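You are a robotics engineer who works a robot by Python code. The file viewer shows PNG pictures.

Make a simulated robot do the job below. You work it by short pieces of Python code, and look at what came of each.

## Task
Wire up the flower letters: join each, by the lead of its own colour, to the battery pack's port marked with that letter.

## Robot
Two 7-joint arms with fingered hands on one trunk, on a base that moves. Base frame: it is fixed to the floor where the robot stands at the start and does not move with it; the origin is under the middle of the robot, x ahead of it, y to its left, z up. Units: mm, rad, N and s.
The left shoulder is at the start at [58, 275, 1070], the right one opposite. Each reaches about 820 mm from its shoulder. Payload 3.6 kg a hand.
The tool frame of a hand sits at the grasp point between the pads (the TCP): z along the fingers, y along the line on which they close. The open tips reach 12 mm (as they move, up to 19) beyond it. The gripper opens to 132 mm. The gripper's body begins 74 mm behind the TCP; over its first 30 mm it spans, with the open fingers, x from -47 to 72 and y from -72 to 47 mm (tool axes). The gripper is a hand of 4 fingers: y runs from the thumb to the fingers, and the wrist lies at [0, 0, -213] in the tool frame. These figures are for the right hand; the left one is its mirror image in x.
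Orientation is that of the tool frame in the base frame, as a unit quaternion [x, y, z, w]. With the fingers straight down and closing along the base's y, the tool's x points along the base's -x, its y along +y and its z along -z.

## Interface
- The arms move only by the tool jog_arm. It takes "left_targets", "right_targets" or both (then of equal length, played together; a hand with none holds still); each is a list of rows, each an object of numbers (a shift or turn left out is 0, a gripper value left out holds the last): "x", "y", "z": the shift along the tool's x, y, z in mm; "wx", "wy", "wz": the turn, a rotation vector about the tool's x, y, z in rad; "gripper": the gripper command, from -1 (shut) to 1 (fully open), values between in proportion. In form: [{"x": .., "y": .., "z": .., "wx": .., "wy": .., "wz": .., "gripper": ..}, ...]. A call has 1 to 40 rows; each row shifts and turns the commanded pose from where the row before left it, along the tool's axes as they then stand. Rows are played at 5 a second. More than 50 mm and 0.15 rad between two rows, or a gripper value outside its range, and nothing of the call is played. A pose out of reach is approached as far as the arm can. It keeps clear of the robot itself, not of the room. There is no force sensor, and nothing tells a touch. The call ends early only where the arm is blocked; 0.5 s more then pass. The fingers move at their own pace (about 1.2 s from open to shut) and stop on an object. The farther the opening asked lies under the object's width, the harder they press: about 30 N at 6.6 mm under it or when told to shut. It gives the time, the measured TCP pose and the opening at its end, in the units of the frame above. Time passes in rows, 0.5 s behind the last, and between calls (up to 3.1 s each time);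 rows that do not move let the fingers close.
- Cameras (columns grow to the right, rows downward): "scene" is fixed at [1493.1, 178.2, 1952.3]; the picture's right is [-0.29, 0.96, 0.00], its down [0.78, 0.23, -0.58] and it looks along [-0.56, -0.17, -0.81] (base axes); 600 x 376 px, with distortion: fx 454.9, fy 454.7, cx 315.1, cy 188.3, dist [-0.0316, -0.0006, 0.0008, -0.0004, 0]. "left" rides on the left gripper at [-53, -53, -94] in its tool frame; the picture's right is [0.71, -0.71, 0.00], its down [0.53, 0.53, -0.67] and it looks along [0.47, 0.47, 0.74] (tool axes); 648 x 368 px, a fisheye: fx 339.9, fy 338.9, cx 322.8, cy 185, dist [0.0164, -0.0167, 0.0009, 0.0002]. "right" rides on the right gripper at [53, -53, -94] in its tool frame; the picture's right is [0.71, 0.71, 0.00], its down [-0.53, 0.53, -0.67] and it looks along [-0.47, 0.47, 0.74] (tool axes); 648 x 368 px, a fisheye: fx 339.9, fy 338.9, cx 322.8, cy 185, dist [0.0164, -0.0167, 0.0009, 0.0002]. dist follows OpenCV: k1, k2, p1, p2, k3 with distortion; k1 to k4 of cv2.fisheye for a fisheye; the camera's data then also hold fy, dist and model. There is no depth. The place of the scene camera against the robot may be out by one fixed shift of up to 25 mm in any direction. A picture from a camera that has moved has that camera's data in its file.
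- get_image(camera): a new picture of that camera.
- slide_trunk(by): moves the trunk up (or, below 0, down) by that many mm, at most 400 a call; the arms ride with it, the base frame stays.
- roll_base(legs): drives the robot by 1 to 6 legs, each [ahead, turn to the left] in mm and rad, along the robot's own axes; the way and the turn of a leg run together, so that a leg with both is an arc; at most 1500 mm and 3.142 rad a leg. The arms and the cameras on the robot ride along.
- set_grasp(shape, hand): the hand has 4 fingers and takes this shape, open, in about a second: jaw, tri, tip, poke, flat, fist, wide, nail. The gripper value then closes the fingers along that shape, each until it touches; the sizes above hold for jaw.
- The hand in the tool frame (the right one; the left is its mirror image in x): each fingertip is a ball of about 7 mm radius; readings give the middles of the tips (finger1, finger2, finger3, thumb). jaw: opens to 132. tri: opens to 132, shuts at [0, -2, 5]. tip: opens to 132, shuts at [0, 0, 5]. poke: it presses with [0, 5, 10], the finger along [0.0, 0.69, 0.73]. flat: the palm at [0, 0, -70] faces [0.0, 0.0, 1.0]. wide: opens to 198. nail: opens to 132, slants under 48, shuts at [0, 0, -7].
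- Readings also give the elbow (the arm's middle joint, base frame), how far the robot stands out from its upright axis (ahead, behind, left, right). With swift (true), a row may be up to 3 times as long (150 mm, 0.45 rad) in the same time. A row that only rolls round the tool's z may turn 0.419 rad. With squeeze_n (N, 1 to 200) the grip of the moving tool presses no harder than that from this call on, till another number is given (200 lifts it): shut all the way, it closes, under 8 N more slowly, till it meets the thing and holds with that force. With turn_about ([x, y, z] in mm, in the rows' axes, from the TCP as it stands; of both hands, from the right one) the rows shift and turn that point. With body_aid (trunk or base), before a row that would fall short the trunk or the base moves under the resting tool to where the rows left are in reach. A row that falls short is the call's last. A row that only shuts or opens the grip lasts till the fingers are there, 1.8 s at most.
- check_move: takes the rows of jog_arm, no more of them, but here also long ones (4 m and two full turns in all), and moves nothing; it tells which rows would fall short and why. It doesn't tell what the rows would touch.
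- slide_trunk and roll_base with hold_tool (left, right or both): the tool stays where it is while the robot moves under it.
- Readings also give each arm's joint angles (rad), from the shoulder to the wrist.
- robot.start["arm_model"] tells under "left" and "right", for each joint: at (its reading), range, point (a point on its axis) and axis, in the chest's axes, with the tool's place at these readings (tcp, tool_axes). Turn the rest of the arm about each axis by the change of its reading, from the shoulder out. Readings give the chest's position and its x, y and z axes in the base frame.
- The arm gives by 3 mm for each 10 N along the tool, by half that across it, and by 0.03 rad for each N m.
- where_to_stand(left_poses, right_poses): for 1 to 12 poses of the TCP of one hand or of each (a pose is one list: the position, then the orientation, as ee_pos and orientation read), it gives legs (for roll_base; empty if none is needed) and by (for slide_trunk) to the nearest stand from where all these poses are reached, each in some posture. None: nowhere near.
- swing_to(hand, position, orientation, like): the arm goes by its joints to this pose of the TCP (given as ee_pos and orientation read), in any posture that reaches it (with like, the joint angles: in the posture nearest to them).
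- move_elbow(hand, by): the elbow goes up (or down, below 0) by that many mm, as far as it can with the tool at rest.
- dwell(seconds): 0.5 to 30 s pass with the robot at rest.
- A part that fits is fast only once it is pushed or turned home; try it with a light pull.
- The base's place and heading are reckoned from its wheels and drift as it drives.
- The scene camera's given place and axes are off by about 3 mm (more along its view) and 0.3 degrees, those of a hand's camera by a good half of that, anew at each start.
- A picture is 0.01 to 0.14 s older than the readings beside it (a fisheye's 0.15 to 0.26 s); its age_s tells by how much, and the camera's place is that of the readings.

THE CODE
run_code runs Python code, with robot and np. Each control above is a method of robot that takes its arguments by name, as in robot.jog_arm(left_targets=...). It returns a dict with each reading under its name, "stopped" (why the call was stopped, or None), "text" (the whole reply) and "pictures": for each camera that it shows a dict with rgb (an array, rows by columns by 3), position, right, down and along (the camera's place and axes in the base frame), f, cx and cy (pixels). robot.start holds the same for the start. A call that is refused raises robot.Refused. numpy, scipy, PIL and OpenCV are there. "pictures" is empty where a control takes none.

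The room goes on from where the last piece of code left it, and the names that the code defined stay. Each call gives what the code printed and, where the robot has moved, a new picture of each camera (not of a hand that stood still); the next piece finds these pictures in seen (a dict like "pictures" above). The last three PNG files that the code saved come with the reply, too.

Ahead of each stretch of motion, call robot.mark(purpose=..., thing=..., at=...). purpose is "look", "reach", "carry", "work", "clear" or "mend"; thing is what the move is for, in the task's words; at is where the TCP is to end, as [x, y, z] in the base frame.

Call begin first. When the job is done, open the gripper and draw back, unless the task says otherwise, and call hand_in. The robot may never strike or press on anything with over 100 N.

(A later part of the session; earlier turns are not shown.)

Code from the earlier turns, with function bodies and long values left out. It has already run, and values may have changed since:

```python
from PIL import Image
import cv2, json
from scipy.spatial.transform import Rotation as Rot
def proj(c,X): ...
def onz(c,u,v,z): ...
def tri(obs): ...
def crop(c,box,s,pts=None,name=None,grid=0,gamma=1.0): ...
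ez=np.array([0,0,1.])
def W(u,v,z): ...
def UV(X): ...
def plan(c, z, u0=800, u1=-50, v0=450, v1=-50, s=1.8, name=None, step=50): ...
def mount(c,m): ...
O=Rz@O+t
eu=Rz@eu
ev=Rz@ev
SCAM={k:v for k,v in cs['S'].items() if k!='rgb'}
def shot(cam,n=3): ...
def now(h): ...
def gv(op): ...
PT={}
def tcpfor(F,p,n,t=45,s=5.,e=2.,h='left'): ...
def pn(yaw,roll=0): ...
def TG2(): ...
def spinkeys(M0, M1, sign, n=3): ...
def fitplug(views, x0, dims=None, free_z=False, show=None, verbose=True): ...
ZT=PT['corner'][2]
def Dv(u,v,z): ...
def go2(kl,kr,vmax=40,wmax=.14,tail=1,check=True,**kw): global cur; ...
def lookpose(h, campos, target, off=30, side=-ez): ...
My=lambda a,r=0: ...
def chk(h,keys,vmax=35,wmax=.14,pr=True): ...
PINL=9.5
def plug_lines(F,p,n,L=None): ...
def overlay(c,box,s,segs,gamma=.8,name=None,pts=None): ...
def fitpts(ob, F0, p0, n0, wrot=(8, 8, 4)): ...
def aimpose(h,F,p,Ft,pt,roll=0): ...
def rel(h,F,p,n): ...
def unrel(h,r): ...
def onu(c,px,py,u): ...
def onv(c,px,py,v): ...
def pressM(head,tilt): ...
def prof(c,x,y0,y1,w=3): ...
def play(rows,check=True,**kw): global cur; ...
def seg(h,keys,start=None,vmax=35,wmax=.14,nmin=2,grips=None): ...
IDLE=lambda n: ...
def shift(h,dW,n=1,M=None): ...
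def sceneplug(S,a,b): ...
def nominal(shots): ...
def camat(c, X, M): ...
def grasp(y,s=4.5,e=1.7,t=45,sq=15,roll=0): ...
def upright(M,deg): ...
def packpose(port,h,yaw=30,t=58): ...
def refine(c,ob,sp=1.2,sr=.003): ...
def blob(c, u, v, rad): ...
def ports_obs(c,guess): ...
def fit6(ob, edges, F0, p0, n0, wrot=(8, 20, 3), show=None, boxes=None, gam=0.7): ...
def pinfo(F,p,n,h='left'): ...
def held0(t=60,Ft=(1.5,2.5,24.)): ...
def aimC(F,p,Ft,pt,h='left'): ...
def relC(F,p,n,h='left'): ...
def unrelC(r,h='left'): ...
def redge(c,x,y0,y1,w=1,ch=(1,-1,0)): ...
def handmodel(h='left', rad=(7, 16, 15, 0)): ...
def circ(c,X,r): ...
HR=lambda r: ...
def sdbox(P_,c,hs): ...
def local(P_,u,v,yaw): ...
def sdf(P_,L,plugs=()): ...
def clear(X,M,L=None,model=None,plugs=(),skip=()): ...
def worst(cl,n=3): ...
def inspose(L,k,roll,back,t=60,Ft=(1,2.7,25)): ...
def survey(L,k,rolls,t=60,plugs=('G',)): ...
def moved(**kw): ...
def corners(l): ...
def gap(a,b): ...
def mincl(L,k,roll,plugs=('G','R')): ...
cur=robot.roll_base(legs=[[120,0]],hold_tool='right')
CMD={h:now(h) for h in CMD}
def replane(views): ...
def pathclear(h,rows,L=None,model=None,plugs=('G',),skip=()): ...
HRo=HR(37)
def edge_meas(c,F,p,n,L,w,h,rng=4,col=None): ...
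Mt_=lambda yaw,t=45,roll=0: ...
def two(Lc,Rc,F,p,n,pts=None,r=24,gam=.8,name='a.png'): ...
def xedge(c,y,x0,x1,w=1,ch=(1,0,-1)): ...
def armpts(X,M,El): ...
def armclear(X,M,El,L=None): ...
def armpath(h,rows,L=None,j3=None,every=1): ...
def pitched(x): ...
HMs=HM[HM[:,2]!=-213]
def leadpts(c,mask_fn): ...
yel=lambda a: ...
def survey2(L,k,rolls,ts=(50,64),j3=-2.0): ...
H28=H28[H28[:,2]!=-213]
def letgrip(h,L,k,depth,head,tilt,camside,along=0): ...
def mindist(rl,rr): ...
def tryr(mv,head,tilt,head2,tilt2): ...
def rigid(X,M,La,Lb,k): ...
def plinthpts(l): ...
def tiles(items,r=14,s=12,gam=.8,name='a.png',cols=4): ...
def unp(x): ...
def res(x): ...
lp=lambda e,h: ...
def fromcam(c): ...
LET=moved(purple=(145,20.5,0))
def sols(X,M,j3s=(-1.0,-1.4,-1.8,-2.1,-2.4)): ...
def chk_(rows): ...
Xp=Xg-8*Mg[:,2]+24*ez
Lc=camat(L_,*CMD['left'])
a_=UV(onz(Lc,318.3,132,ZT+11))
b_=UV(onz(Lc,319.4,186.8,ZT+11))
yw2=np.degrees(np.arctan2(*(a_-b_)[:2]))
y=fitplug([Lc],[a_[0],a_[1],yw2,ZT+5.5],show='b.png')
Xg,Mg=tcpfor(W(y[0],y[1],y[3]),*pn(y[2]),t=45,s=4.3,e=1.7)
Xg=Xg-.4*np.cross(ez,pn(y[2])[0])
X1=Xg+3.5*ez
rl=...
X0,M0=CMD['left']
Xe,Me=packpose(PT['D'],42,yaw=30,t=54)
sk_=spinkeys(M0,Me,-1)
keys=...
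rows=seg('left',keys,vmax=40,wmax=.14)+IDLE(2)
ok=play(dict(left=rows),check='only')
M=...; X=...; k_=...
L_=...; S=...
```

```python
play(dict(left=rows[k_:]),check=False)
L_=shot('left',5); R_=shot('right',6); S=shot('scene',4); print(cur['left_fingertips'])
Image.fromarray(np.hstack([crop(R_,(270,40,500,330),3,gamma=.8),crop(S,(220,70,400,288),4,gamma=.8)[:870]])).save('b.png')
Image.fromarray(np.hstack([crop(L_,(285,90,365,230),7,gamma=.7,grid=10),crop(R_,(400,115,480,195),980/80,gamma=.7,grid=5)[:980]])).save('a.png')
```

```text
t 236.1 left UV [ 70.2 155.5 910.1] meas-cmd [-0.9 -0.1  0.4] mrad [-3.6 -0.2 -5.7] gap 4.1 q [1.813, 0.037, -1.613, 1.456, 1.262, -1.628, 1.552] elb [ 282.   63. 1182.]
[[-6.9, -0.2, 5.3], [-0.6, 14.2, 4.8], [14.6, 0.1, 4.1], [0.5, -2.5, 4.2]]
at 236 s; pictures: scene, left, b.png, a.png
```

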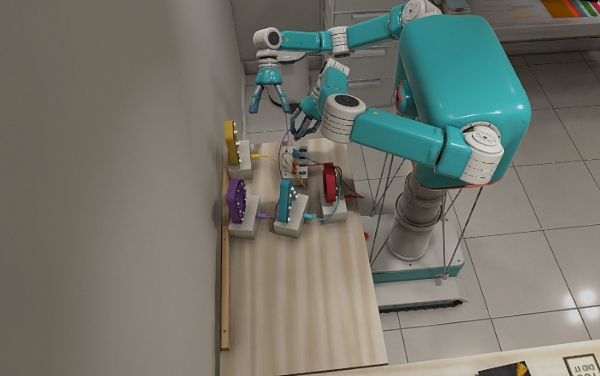

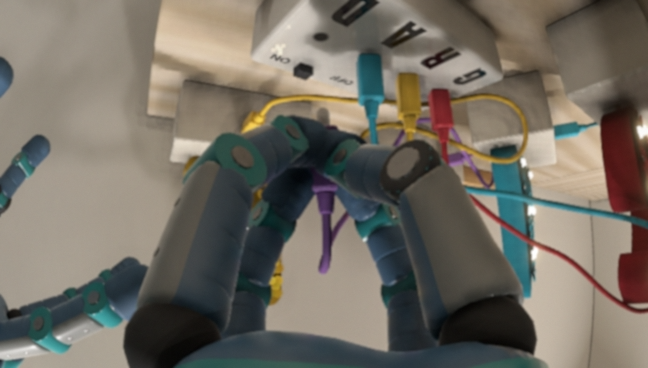

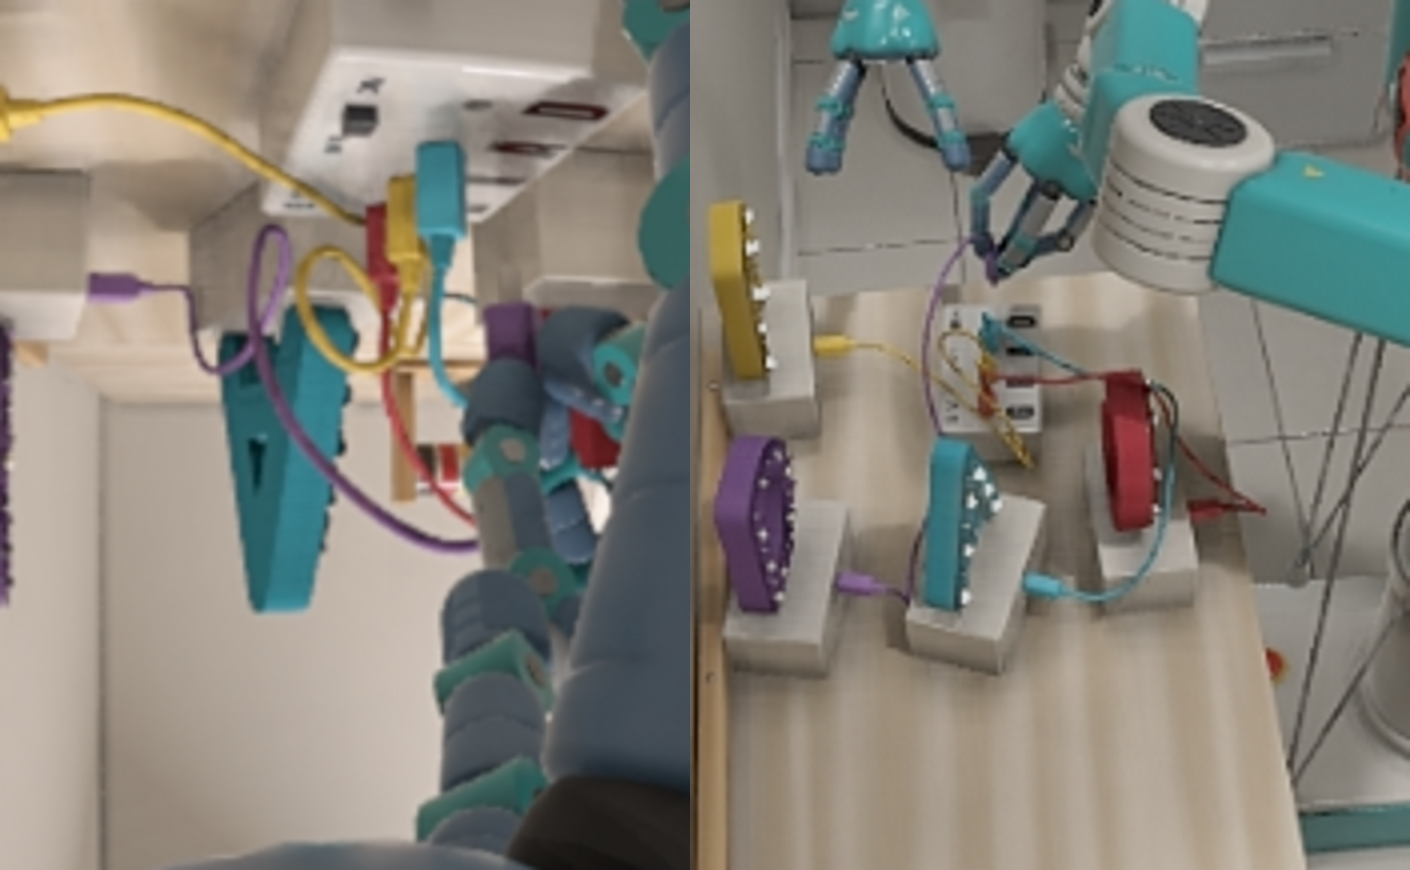

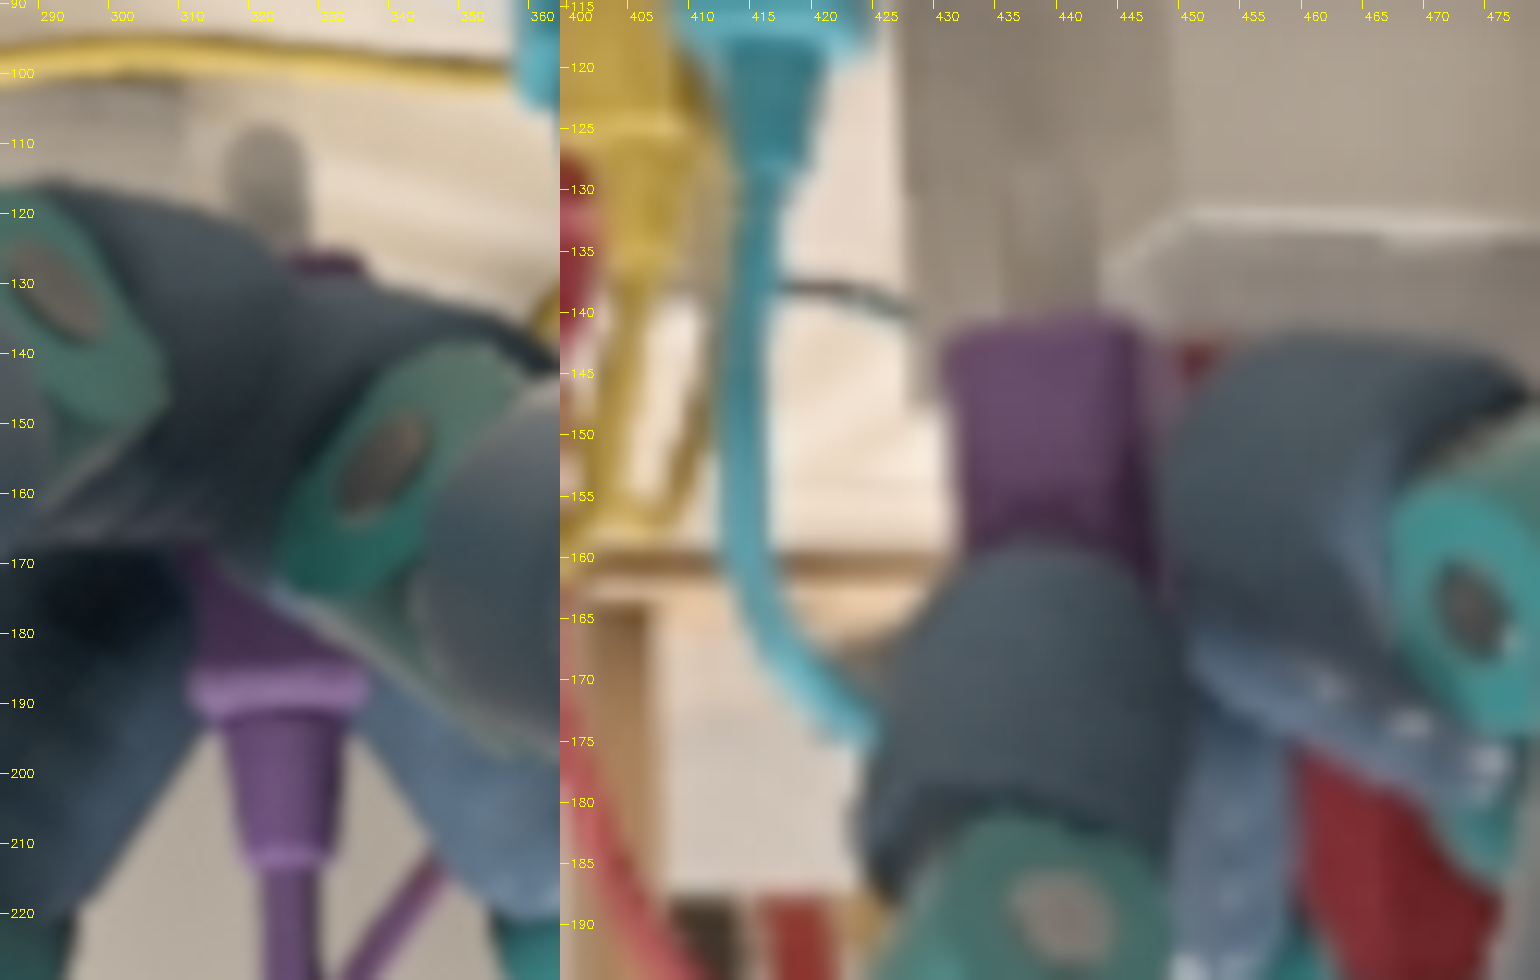

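```python
Lc=camat(L_,*CMD['left']); Rc=camat(R_,*CMD['right'])
Rc=refine(Rc,ports_obs(Rc,{'D':(429.3,74.5,5)})); print(blob(Rc,429.3,74.5,5),proj(Lc,W(*PT['D'])),blob(Lc,320.5,37,9))
Lr=refine(Lc,ports_obs(Lc,{'D':(320.5,37,9)}),sp=2,sr=.004); print(UV(O+Lr['position']-Lc['position']))
ob=[(Lr,(PINL,0,0),322.4,109,(.6,1.2)),(Lr,(-25.5,0,5.3),324.5,185.5,1.),(Lr,(-34.5,0,0),325.7,212.5,.7),(Rc,(0,0,0),439.8,141.5,(.6,.7)),(Rc,(6,0,0),439.3,133,(.6,3))]
ob=[(c,q,u,v,np.array(s)) for c,q,u,v,s in ob]
ed=[(Rc,430.7,144,.6),(Rc,431.6,157,.6),(Rc,449.2,145,.8)]
F,p,n=fit6(ob,ed,*held0(53,(1,0,23)),wrot=(8,4,3),show=[Lr,Rc]); pinfo(F,p,n)
port=W(*PT['D']); pt=-ez
Xa,Ma=aimC(F,p,port-(PINL+1+4)*pt,pt); Xb,Mb=aimC(F,p,port,pt)
print(worst(clear(Xa,Ma,model=HMs,plugs=('G','R','A'))),worst(clear(Xb,Mb,model=HMs,plugs=('G','R','A'))))
```

```text
refine [ 1.5  0.4 -0.4] [-0.4  2.3  0.9] res px [0.1 0. ]
[428.7  74.5] [[324.7  33. ]] [320.3  36.5]
refine [ 1.9 -1.4 -0.6] [1.  1.1 0.5] res px [ 0. -0.]
[ 1.1 -1.7 -1.2]
res [ 0.1 -1.1  0.3  0.4 -0.2  0.8  0.  -0.9 -0.9 -0.2  0.2 -0.5 -0.4 -0.2  1.2  0.2] sd [0.2 0.2 0.2 2.1 1.4 0.5]
F [ 77.8 165.6 889.5] tip [ 77.8 166.3 880.1] dir [  0.7   7.2 -99.7] | in hand t 57.8 yaw 1.7 F tool [-1.  -2.1 23.3]
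[(7.6, 'plugA', 37), (19.2, 'pack', 0), (28.9, 'switch', 17)] [(4.7, 'pack', 0), (4.7, 'plugA', 36), (18.1, 'switch', 17)]
at 236 s; pictures: a.png
```

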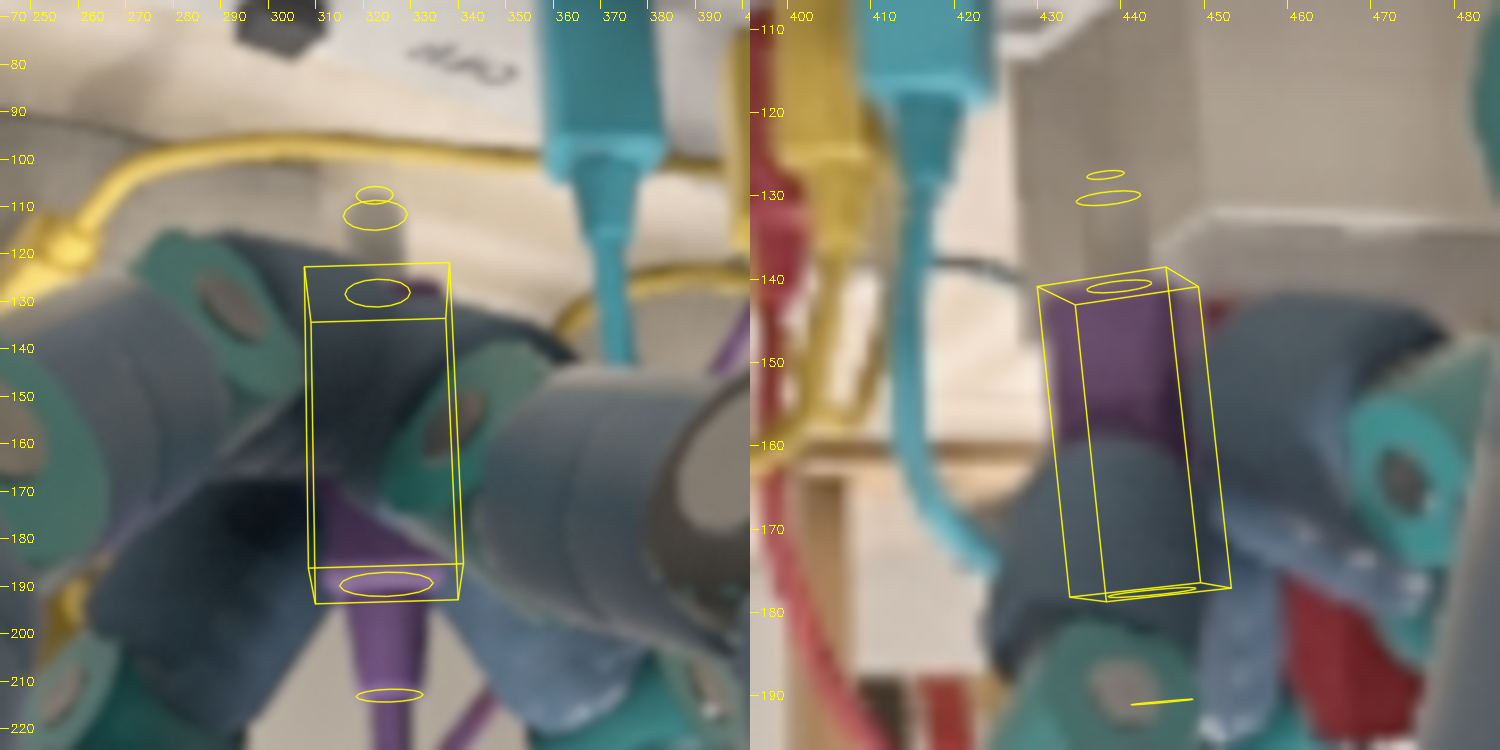

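```python
RELd=relC(F,p,n); mL=np.array([1.9,-1.4,-.6,.001,.0011,.0005]); Rk=Rc
play(dict(left=seg('left',[(Xa+13*ez+Dv(-1,-1,0),Ma),(Xa,Ma)],vmax=12,wmax=.05)+IDLE(2)))
L_=shot('left',5); R_=shot('right',6)
Lq=mount(camat(L_,*CMD['left']),mL); Rc=dict(Rk); Rc['rgb']=R_['rgb']
F,p,n=unrelC(RELd); two(Lq,Rc,F,p,n,np.array([port]),r=26)
```

```text
t 238.0 left UV [ 71.9 160.9 875.7] meas-cmd [-0.4 -0.8 -0.1] mrad [-3.9  1.  -1.5] gap 4.1 q [1.74, 0.017, -1.632, 1.379, 1.258, -1.576, 1.487] elb [ 281.   65. 1157.]
at 238 s; pictures: scene, left, a.png
```

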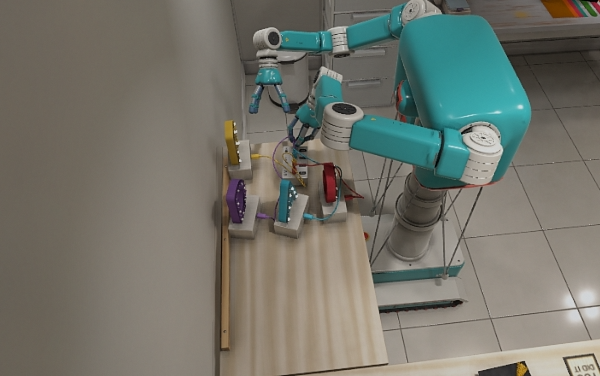

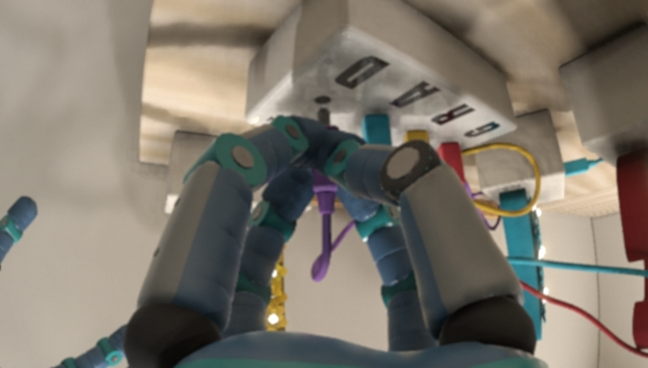

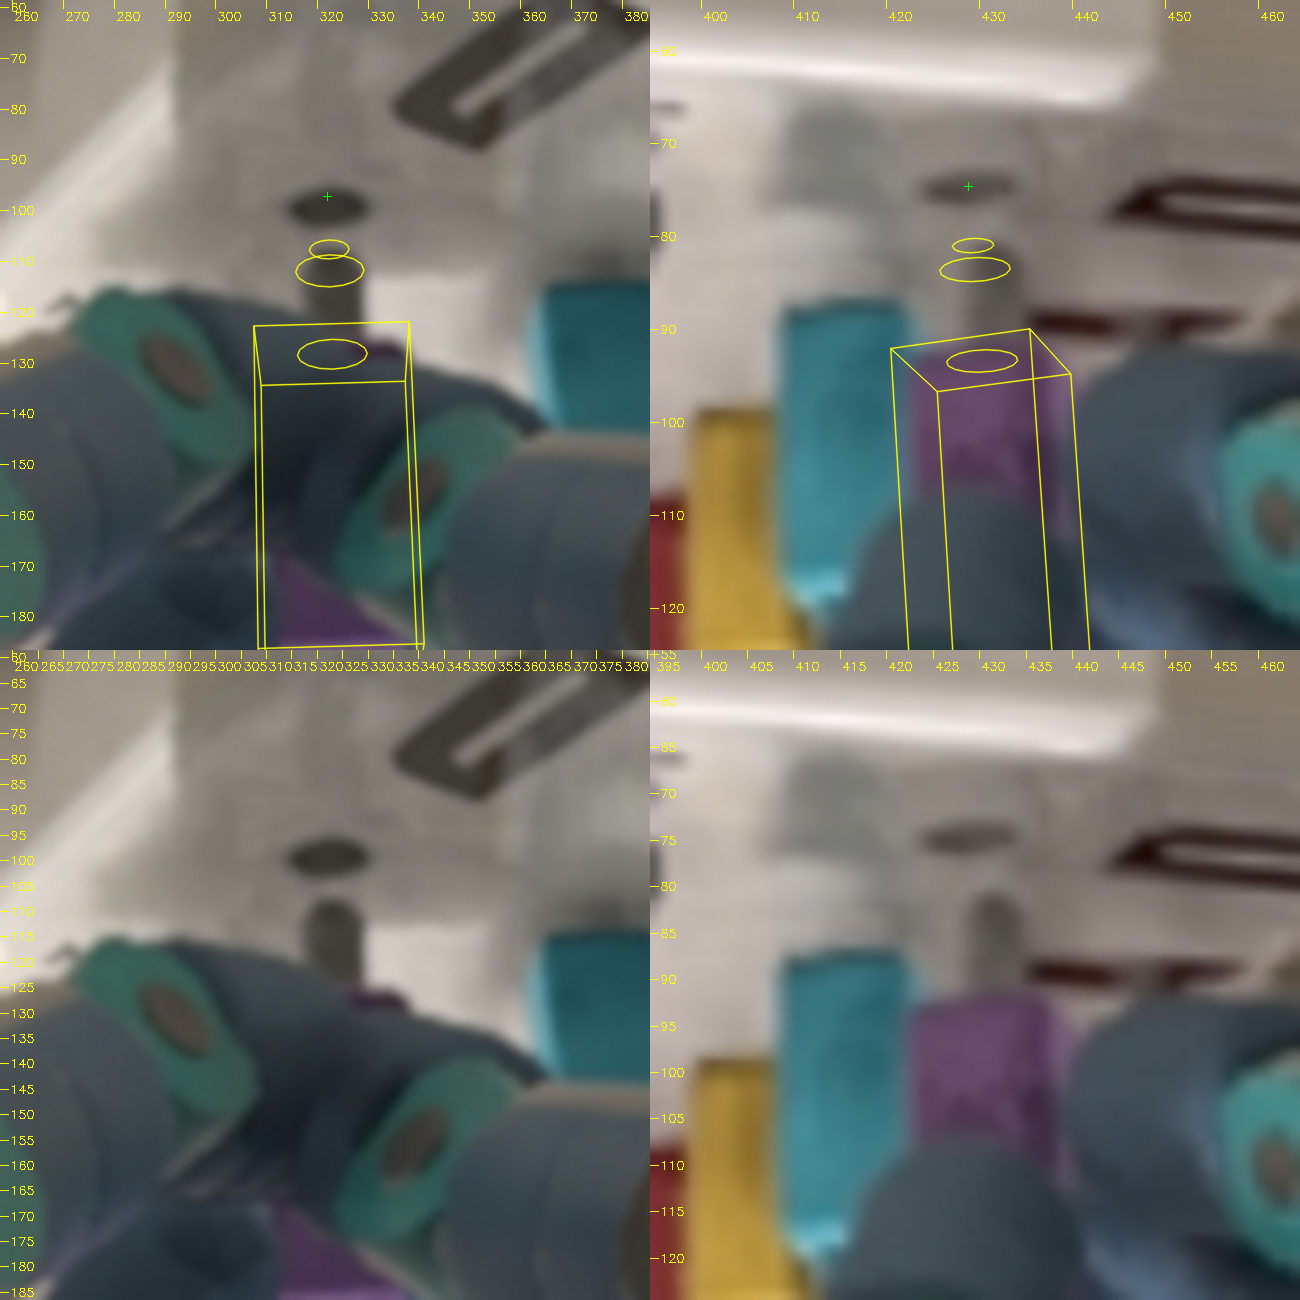

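```python
hl=blob(Lq,322.3,99.3,9); hr=blob(Rc,428.7,74.7,5); print(hl,hr)
Lr=refine(Lq,[(port,hl)],sp=1,sr=.002); Rr=refine(Rc,[(port,hr)],sp=1,sr=.002)
T_=tri([(Lr,323.2,113.3),(Rr,431.5,84.5)]); d=UV(T_[0])-PT['D']; print(d,T_[1])
if abs(d[0])<2.5 and abs(d[1])<2.5:
    hF=d[2]+8
    robot.mark(purpose='work',thing='push the purple plug into port D',at=list(map(float,CMD['left'][0]-hF*ez)))
    play(dict(left=shift('left',Dv(-d[0],-d[1],-1))+IDLE(1)+shift('left',-(hF-1)*ez,4)+shift('left',-6.5*ez,3)+IDLE(2)))
    L_=shot('left',4); R_=shot('right',5); S=shot('scene',4)
    Rc=dict(Rr); Rc['rgb']=R_['rgb']; two(mount(camat(L_,*now('left')),mL*.5),Rc,port,-ez,n,np.array([port]),r=26)
    crop(S,(215,105,385,260),6,gamma=.8,name='b.png')
```

```text
[322.2  99.4] [428.5  74.9]
refine [-0.1 -0.8 -0.2] [ 0.5 -0.  -0. ] res px [-0. -0.]
refine [ 0.1 -0.2 -0.1] [ 0.2  0.2 -0. ] res px [ 0. -0.]
[-0.6 -1.5  7.6] [0.0, 0.0]
t 240.7 left UV [ 72.6 160.6 859. ] meas-cmd [-0.3 -2.5  5.2] mrad [-9.8 -3.5 -2. ] gap 4.4 q [1.709, -0.003, -1.656, 1.353, 1.227, -1.559, 1.494] elb [ 277.   62. 1146.]
at 241 s; pictures: scene, left, a.png, b.png
```

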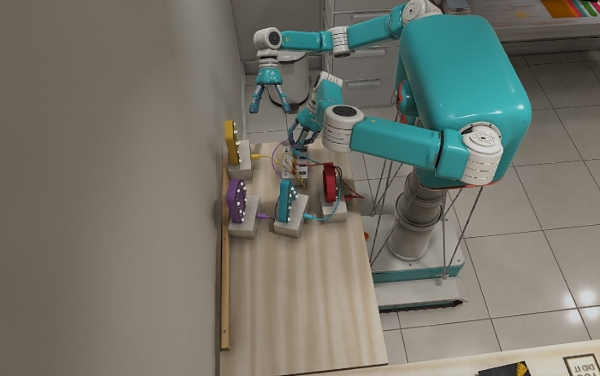

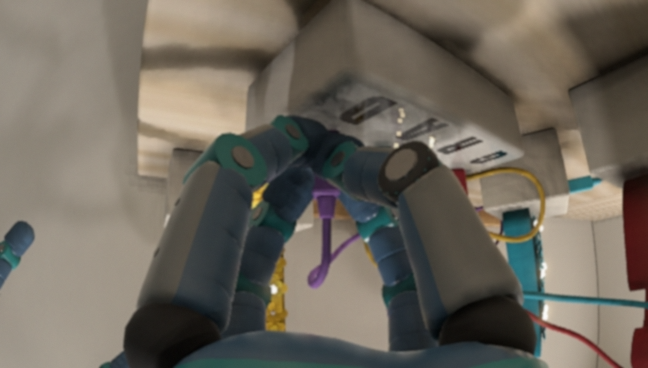

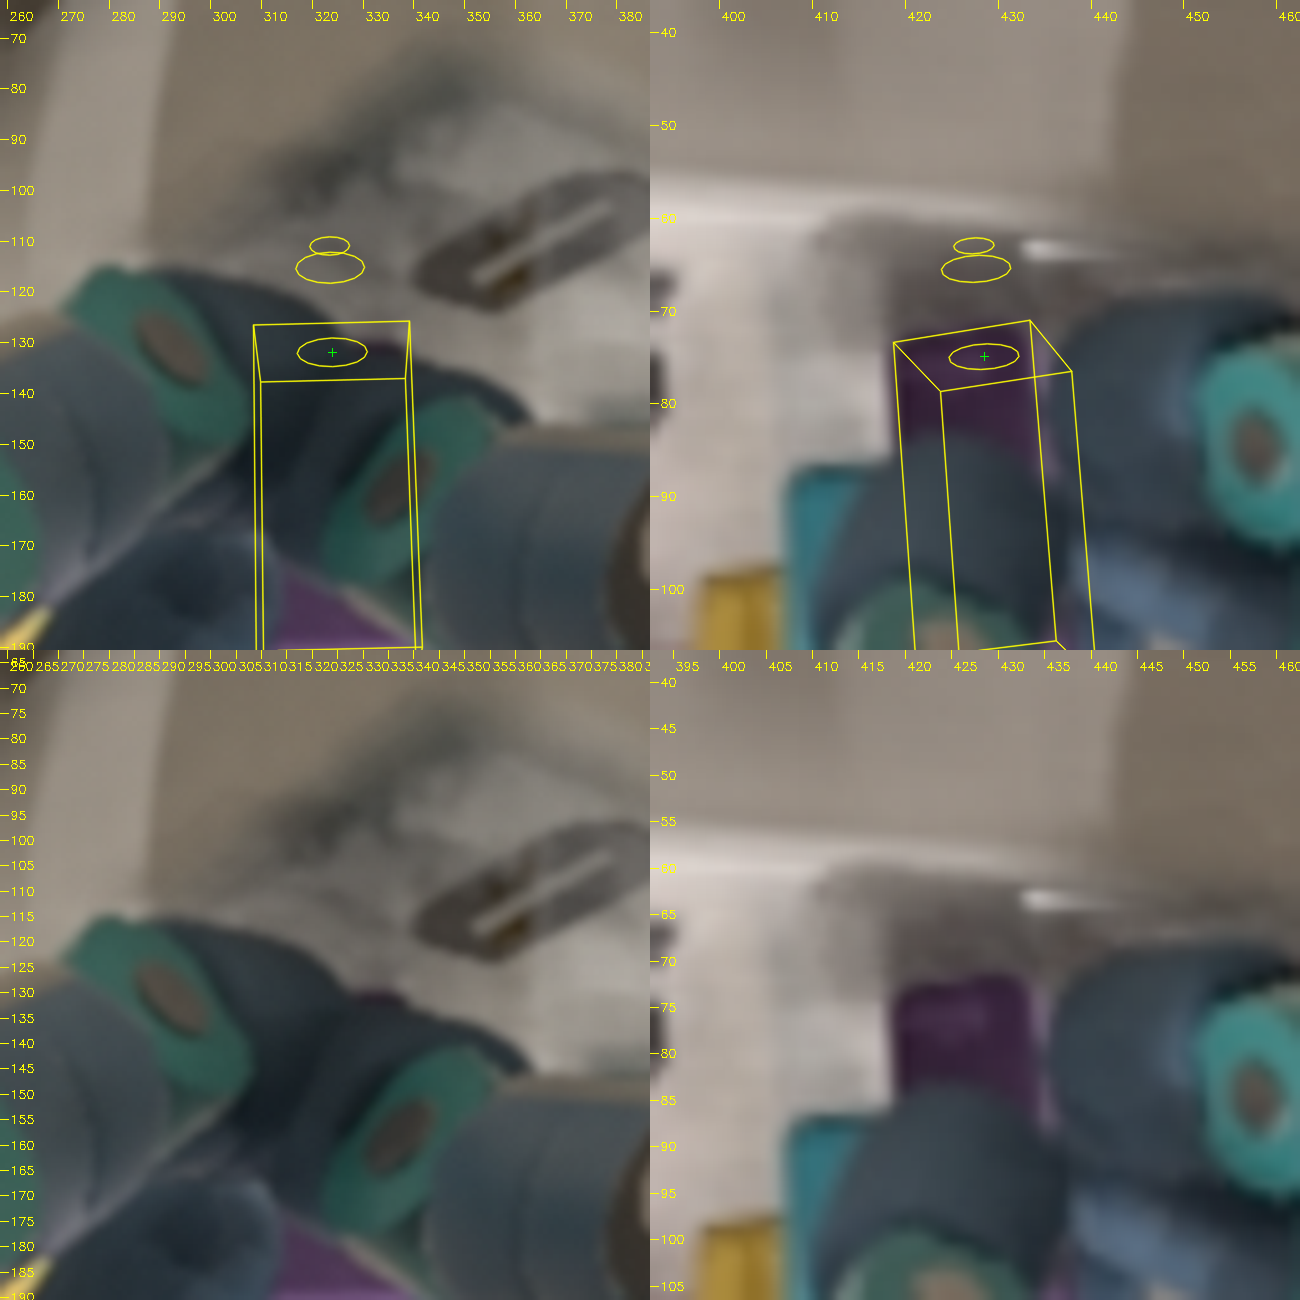

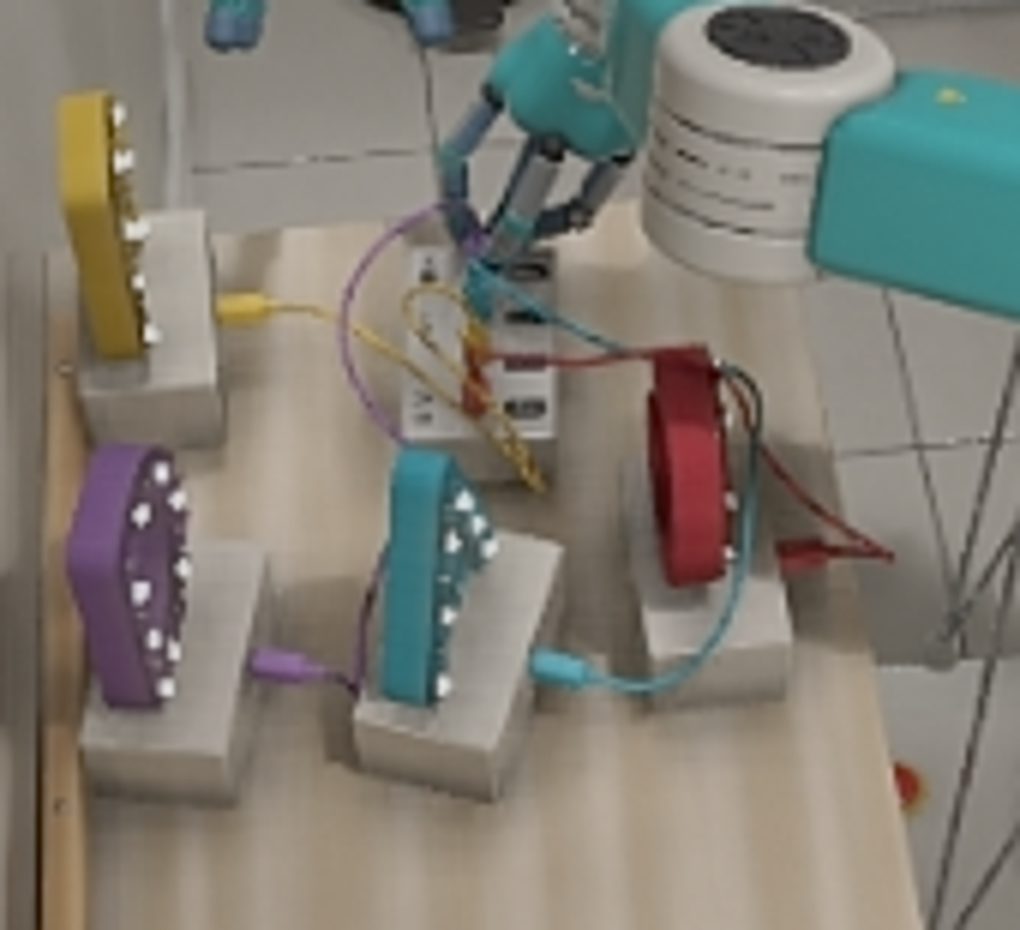

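```python
R0=R_
robot.mark(purpose='work',thing='light pull on the purple plug in port D',at=list(map(float,CMD['left'][0]+9*ez)))
play(dict(left=shift('left',9*ez,3)+IDLE(2)))
R_=shot('right',5); L_=shot('left',3)
for c in (R0,R_): print([redge(c,x,67,78,1,(1,1,1)) for x in (423,427,430)],blob(c,390,78,8))
Image.fromarray(np.hstack([crop(c,(380,55,450,125),10,gamma=.7,grid=10) for c in (R0,R_)])).save('a.png')
```

```text
t 242.2 left UV [ 70.4 161.6 861.4] meas-cmd [-2.5 -1.6 -1.4] mrad [-0.2  3.9  0.9] gap 4.1 q [1.71, 0.003, -1.648, 1.356, 1.236, -1.56, 1.487] elb [ 279.   65. 1149.]
[72.67, 72.21, 71.25] [388.   78.9]
[73.08, 71.96, 71.68] [388.7  79.7]
at 242 s; pictures: scene, a.png
```

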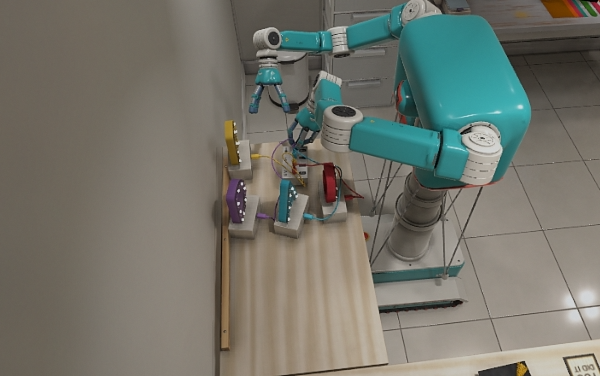

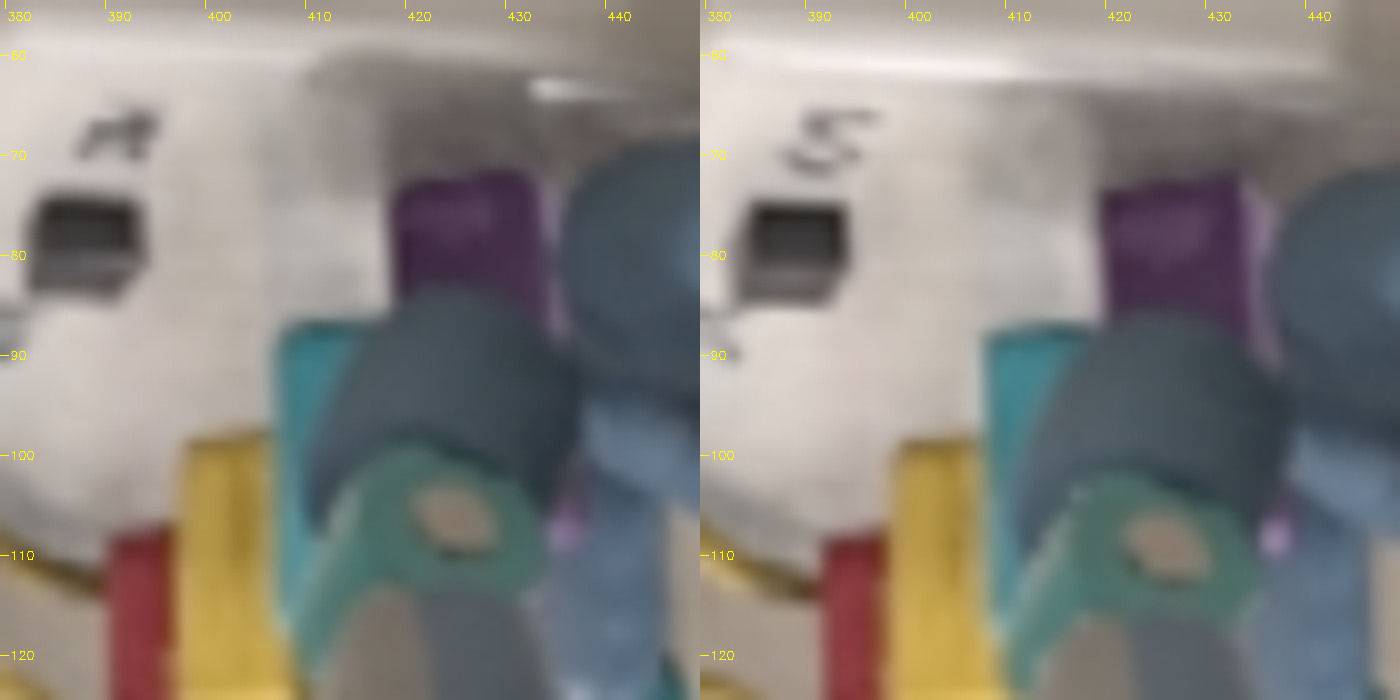

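```python
X0,M0=CMD['left']; X0=X0-1.5*ez
Mf=Rot.from_rotvec(np.cross(ev,eu)*np.radians(-45)).as_matrix()@M0; print(UV(O+Mf[:,2]))
sk_=spinkeys(M0,Mf,0)
r0=shift('left',-1.5*ez)+[dict(gripper=gv(27))]
keys=[(X0+Dv(-14,-20,22),M0),(W(58,120,960),sk_(.05)),(W(110,60,1060),sk_(.35)),(W(270,-15,1100),Mf)]
rl=seg('left',keys,start=(X0,M0),vmax=38,grips={7:1.})+IDLE(1)
XR1,MR1=CMD['right']; rr=seg('right',[(XR1+Dv(-70,-45,70),MR1)],vmax=16)
pathclear('left',r0+rl,model=H28,plugs=('G','R','A')); pathclear('right',rr,model=HRo); mindist(r0+rl,IDLE(2)+rr)
if play(dict(left=r0+rl,right=IDLE(2)+rr),check='only'):
    robot.mark(purpose='clear',thing='purple plug in port D; both hands draw back',at=list(map(float,keys[-1][0])))
    play(dict(left=r0+rl,right=IDLE(2)+rr),check=False)
    L_=shot('left',5); R_=shot('right',5); S=shot('scene',8)
    crop(S,(205,105,385,260),7,gamma=.8,name='a.png')
    Image.fromarray(np.vstack([cv2.rotate(crop(L_,(0,0,648,368),2,gamma=.8),cv2.ROTATE_180),cv2.rotate(crop(R_,(160,0,520,204),3.6,gamma=.8),cv2.ROTATE_180)])).save('b.png')
```

```text
[-0.1  0.5 -0.8]
left 16 [(-1.1, 'plugA', 'row', 0, 'sph', 39), (1.7, 'pack', 'row', 0, 'sph', 51), (16.3, 'switch', 'row', 0, 'sph', 17), (27.1, 'plugR', 'row', 0, 'sph', 39)]
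right 9 [(83.4, 'yellow', 'row', 0, 'sph', 39), (99.8, 'yellow plinth', 'row', 0, 'sph', 34), (103.9, 'table', 'row', 0, 'sph', 0), (110.9, 'pack', 'row', 0, 'sph', 17)]
hands apart [49, 49, 47, 50, 58, 77, 104, 136, 172, 210, 248, 286, 323, 349, 361, 361]
NOT MOVED: left hand would fall short: row 13, 14, 15 (row 13: joint 4 at its end (1 is at the shoulder); short by 15.0 mm and 0.035 rad; the last pose is in reach with the trunk moved by -100.0 mm; with body_aid the robot looks for a place from which the rows are in reach)
at 242 s; pictures: scene
```

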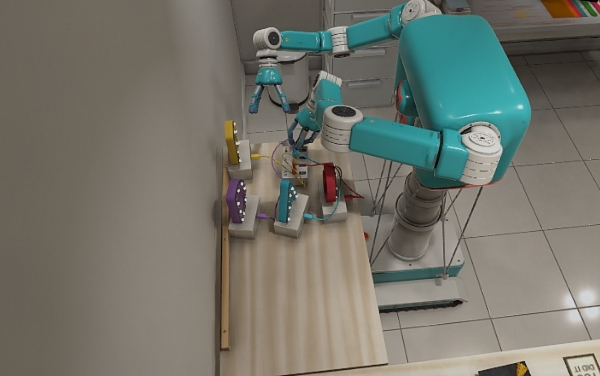

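```python
Mf=M0
keys=[(X0+Dv(-14,-20,22),M0),(W(58,120,960),M0),(W(80,65,1050),M0),(W(120,20,1110),Mf)]
rl=seg('left',keys,start=(X0,M0),vmax=34,grips={6:1.})+IDLE(1)
pathclear('left',r0+rl,model=H28,plugs=('G','R','A')); mindist(r0+rl,IDLE(2)+rr)
if play(dict(left=r0+rl,right=IDLE(2)+rr),check='only'):
    robot.mark(purpose='clear',thing='purple plug in port D; both hands draw back',at=list(map(float,keys[-1][0])))
    play(dict(left=r0+rl,right=IDLE(2)+rr),check=False)
    L_=shot('left',5); R_=shot('right',5); S=shot('scene',8)
    crop(S,(205,105,385,260),7,gamma=.8,name='a.png')
    Image.fromarray(np.vstack([cv2.rotate(crop(L_,(0,0,648,368),2,gamma=.8),cv2.ROTATE_180)[:,:1290],cv2.rotate(crop(R_,(160,0,520,204),3.6,gamma=.8),cv2.ROTATE_180)[:,:1290]])).save('b.png')
```

```text
left 14 [(-1.1, 'plugA', 'row', 0, 'sph', 39), (1.7, 'pack', 'row', 0, 'sph', 51), (16.3, 'switch', 'row', 0, 'sph', 17), (27.1, 'plugR', 'row', 0, 'sph', 39)]
hands apart [49, 49, 48, 50, 57, 69, 91, 115, 139, 163, 191, 212, 223, 223]
ok 14
t 246.7 left UV [ 119.8   18.4 1109. ] meas-cmd [-0.2 -1.6 -1. ] mrad [-3.6  2.6 -3.7] gap 130.8 q [2.323, 0.349, -1.368, 1.897, 1.892, -1.717, 1.707] elb [ 327.    3. 1363.]
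t 246.7 right UV [-101.4  196.3  988.7] meas-cmd [-0.6 -0.8  0.4] mrad [ 0.2 -1.5 -0.4] gap 131.6 q [0.696, 0.766, -0.124, 1.723, -1.506, 1.696, 1.567] elb [-340.  -43.  985.]
at 247 s; pictures: scene, right, left, a.png, b.png
```

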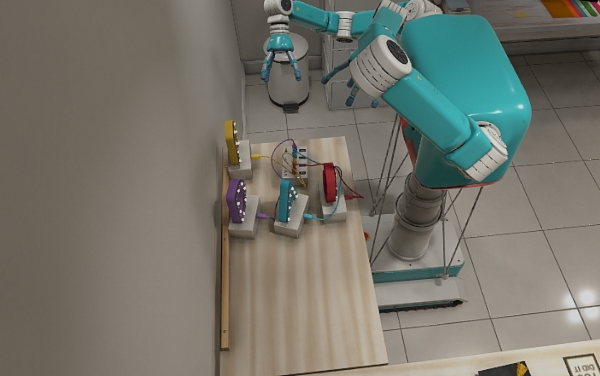

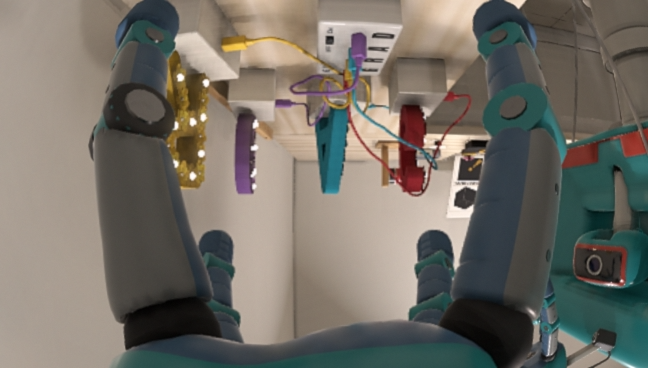

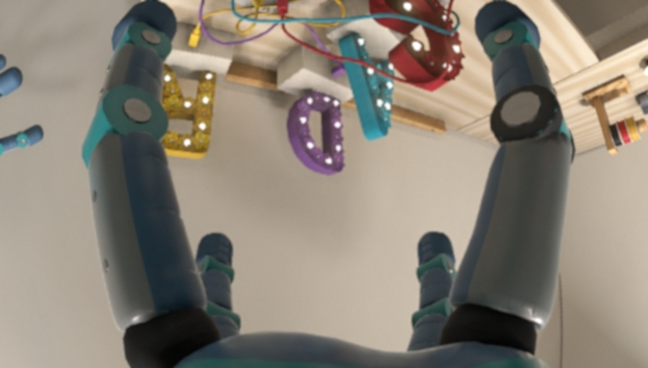

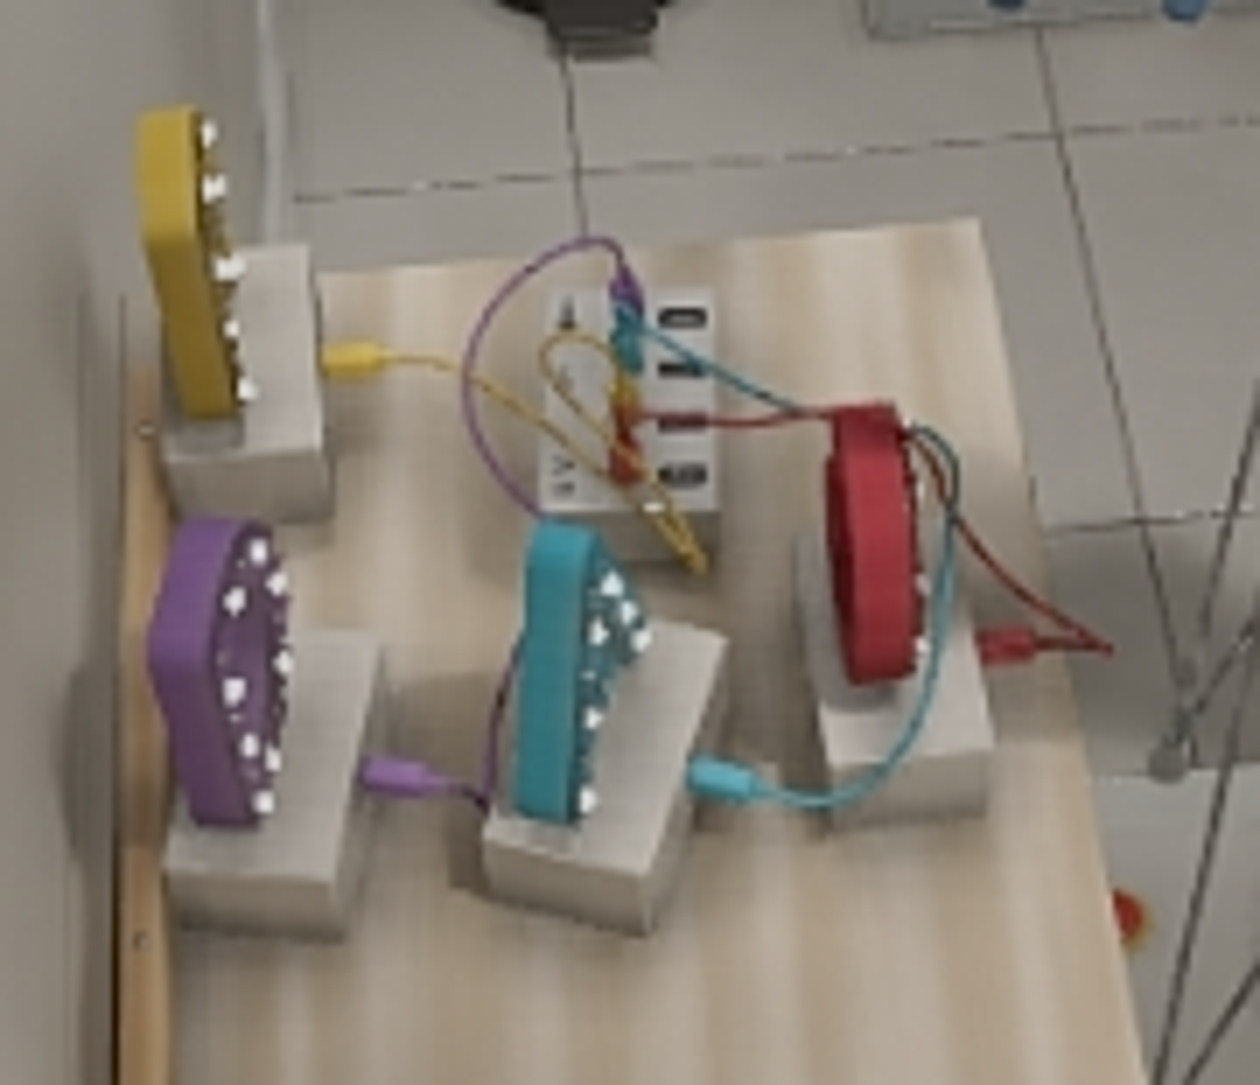

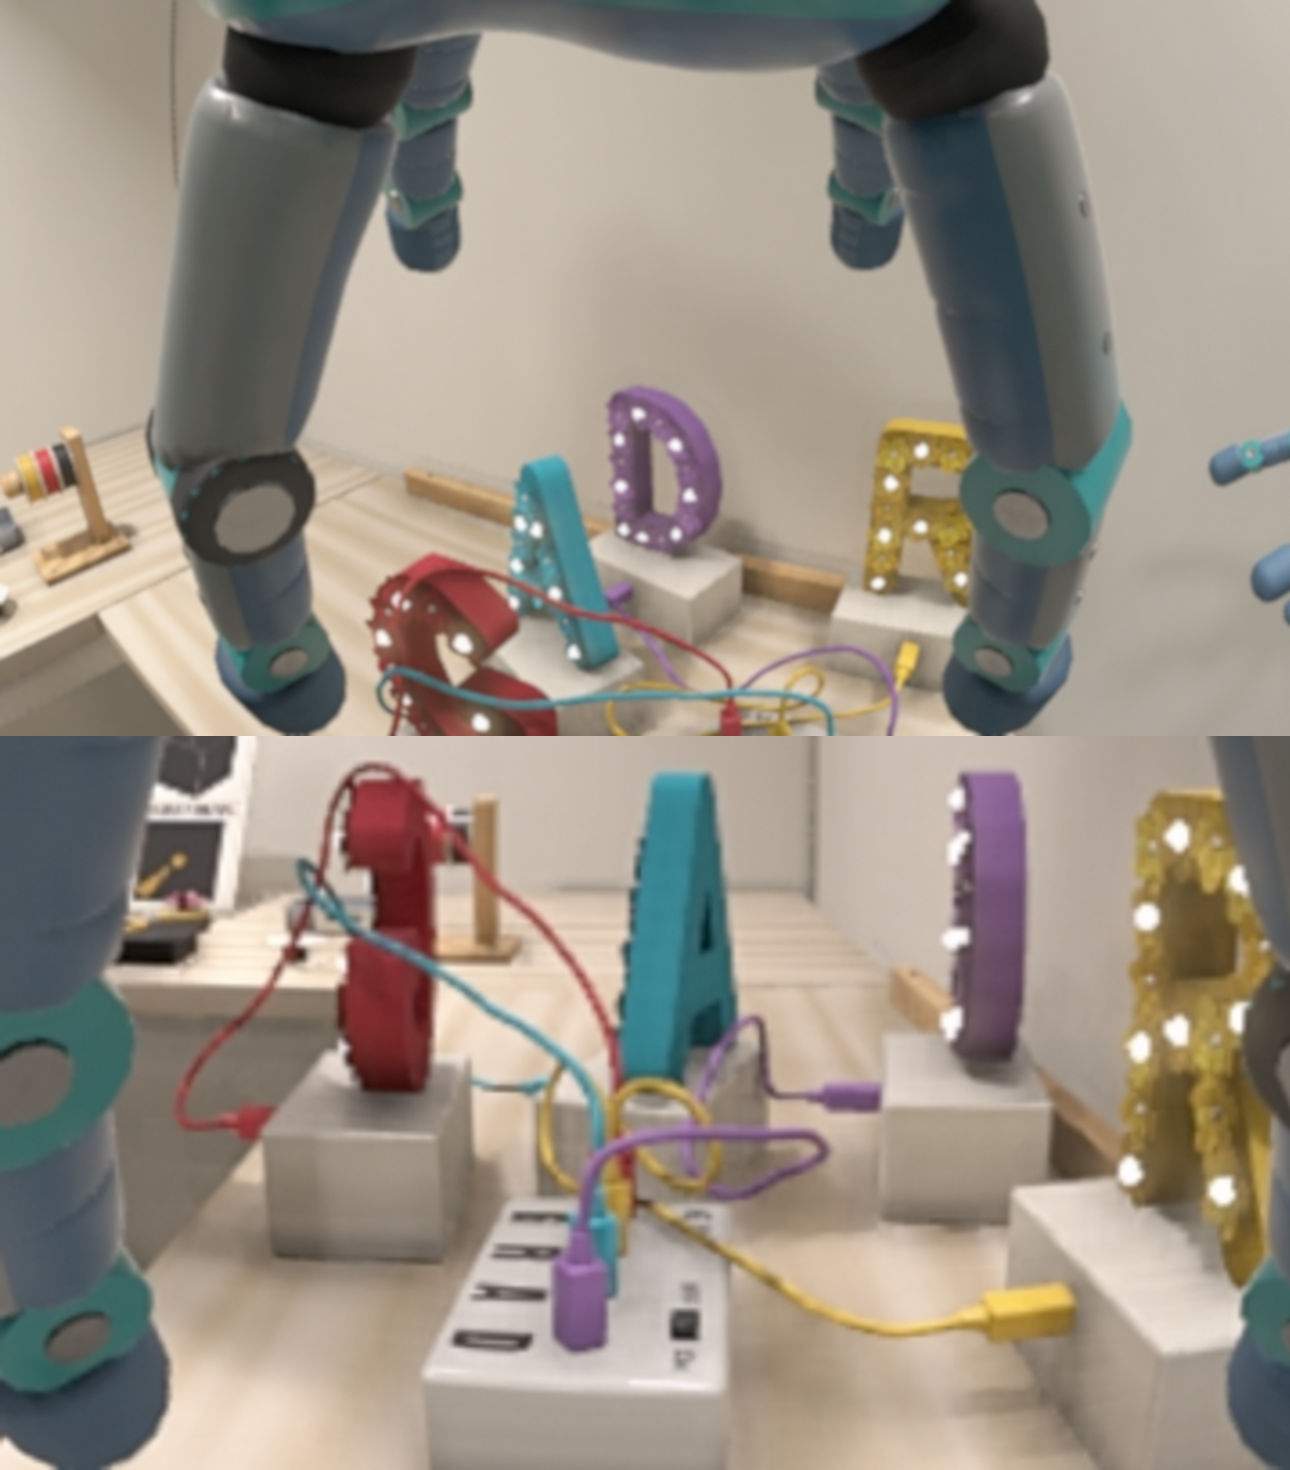

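```python
S0=dict(SCAM); S0['rgb']=robot.start['pictures']['scene']['rgb']
Image.fromarray(np.hstack([plan(c,852.7,420,0,420,0,2.1) for c in (S0,S)])).save('a.png')
for k in LET:
    u,v,yw_,_=LET[k]; o={'red':(274,39,1),'cyan':(312,164.6,-17),'purple':(286.3,289.3,0),'yellow':(87.6,283,0)}[k]
    c=lambda u,v,y:np.array([u+33.5*np.sin(np.radians(y)),v+33.5*np.cos(np.radians(y))])
    print(k,round(float(np.linalg.norm(c(u,v,yw_)-c(*o))),1),round(yw_-o[2],1))
```

```text
red 3.5 0.0
cyan 8.5 -4.3
purple 14.4 -10.7
yellow 29.2 2.0
at 247 s; pictures: a.png
```

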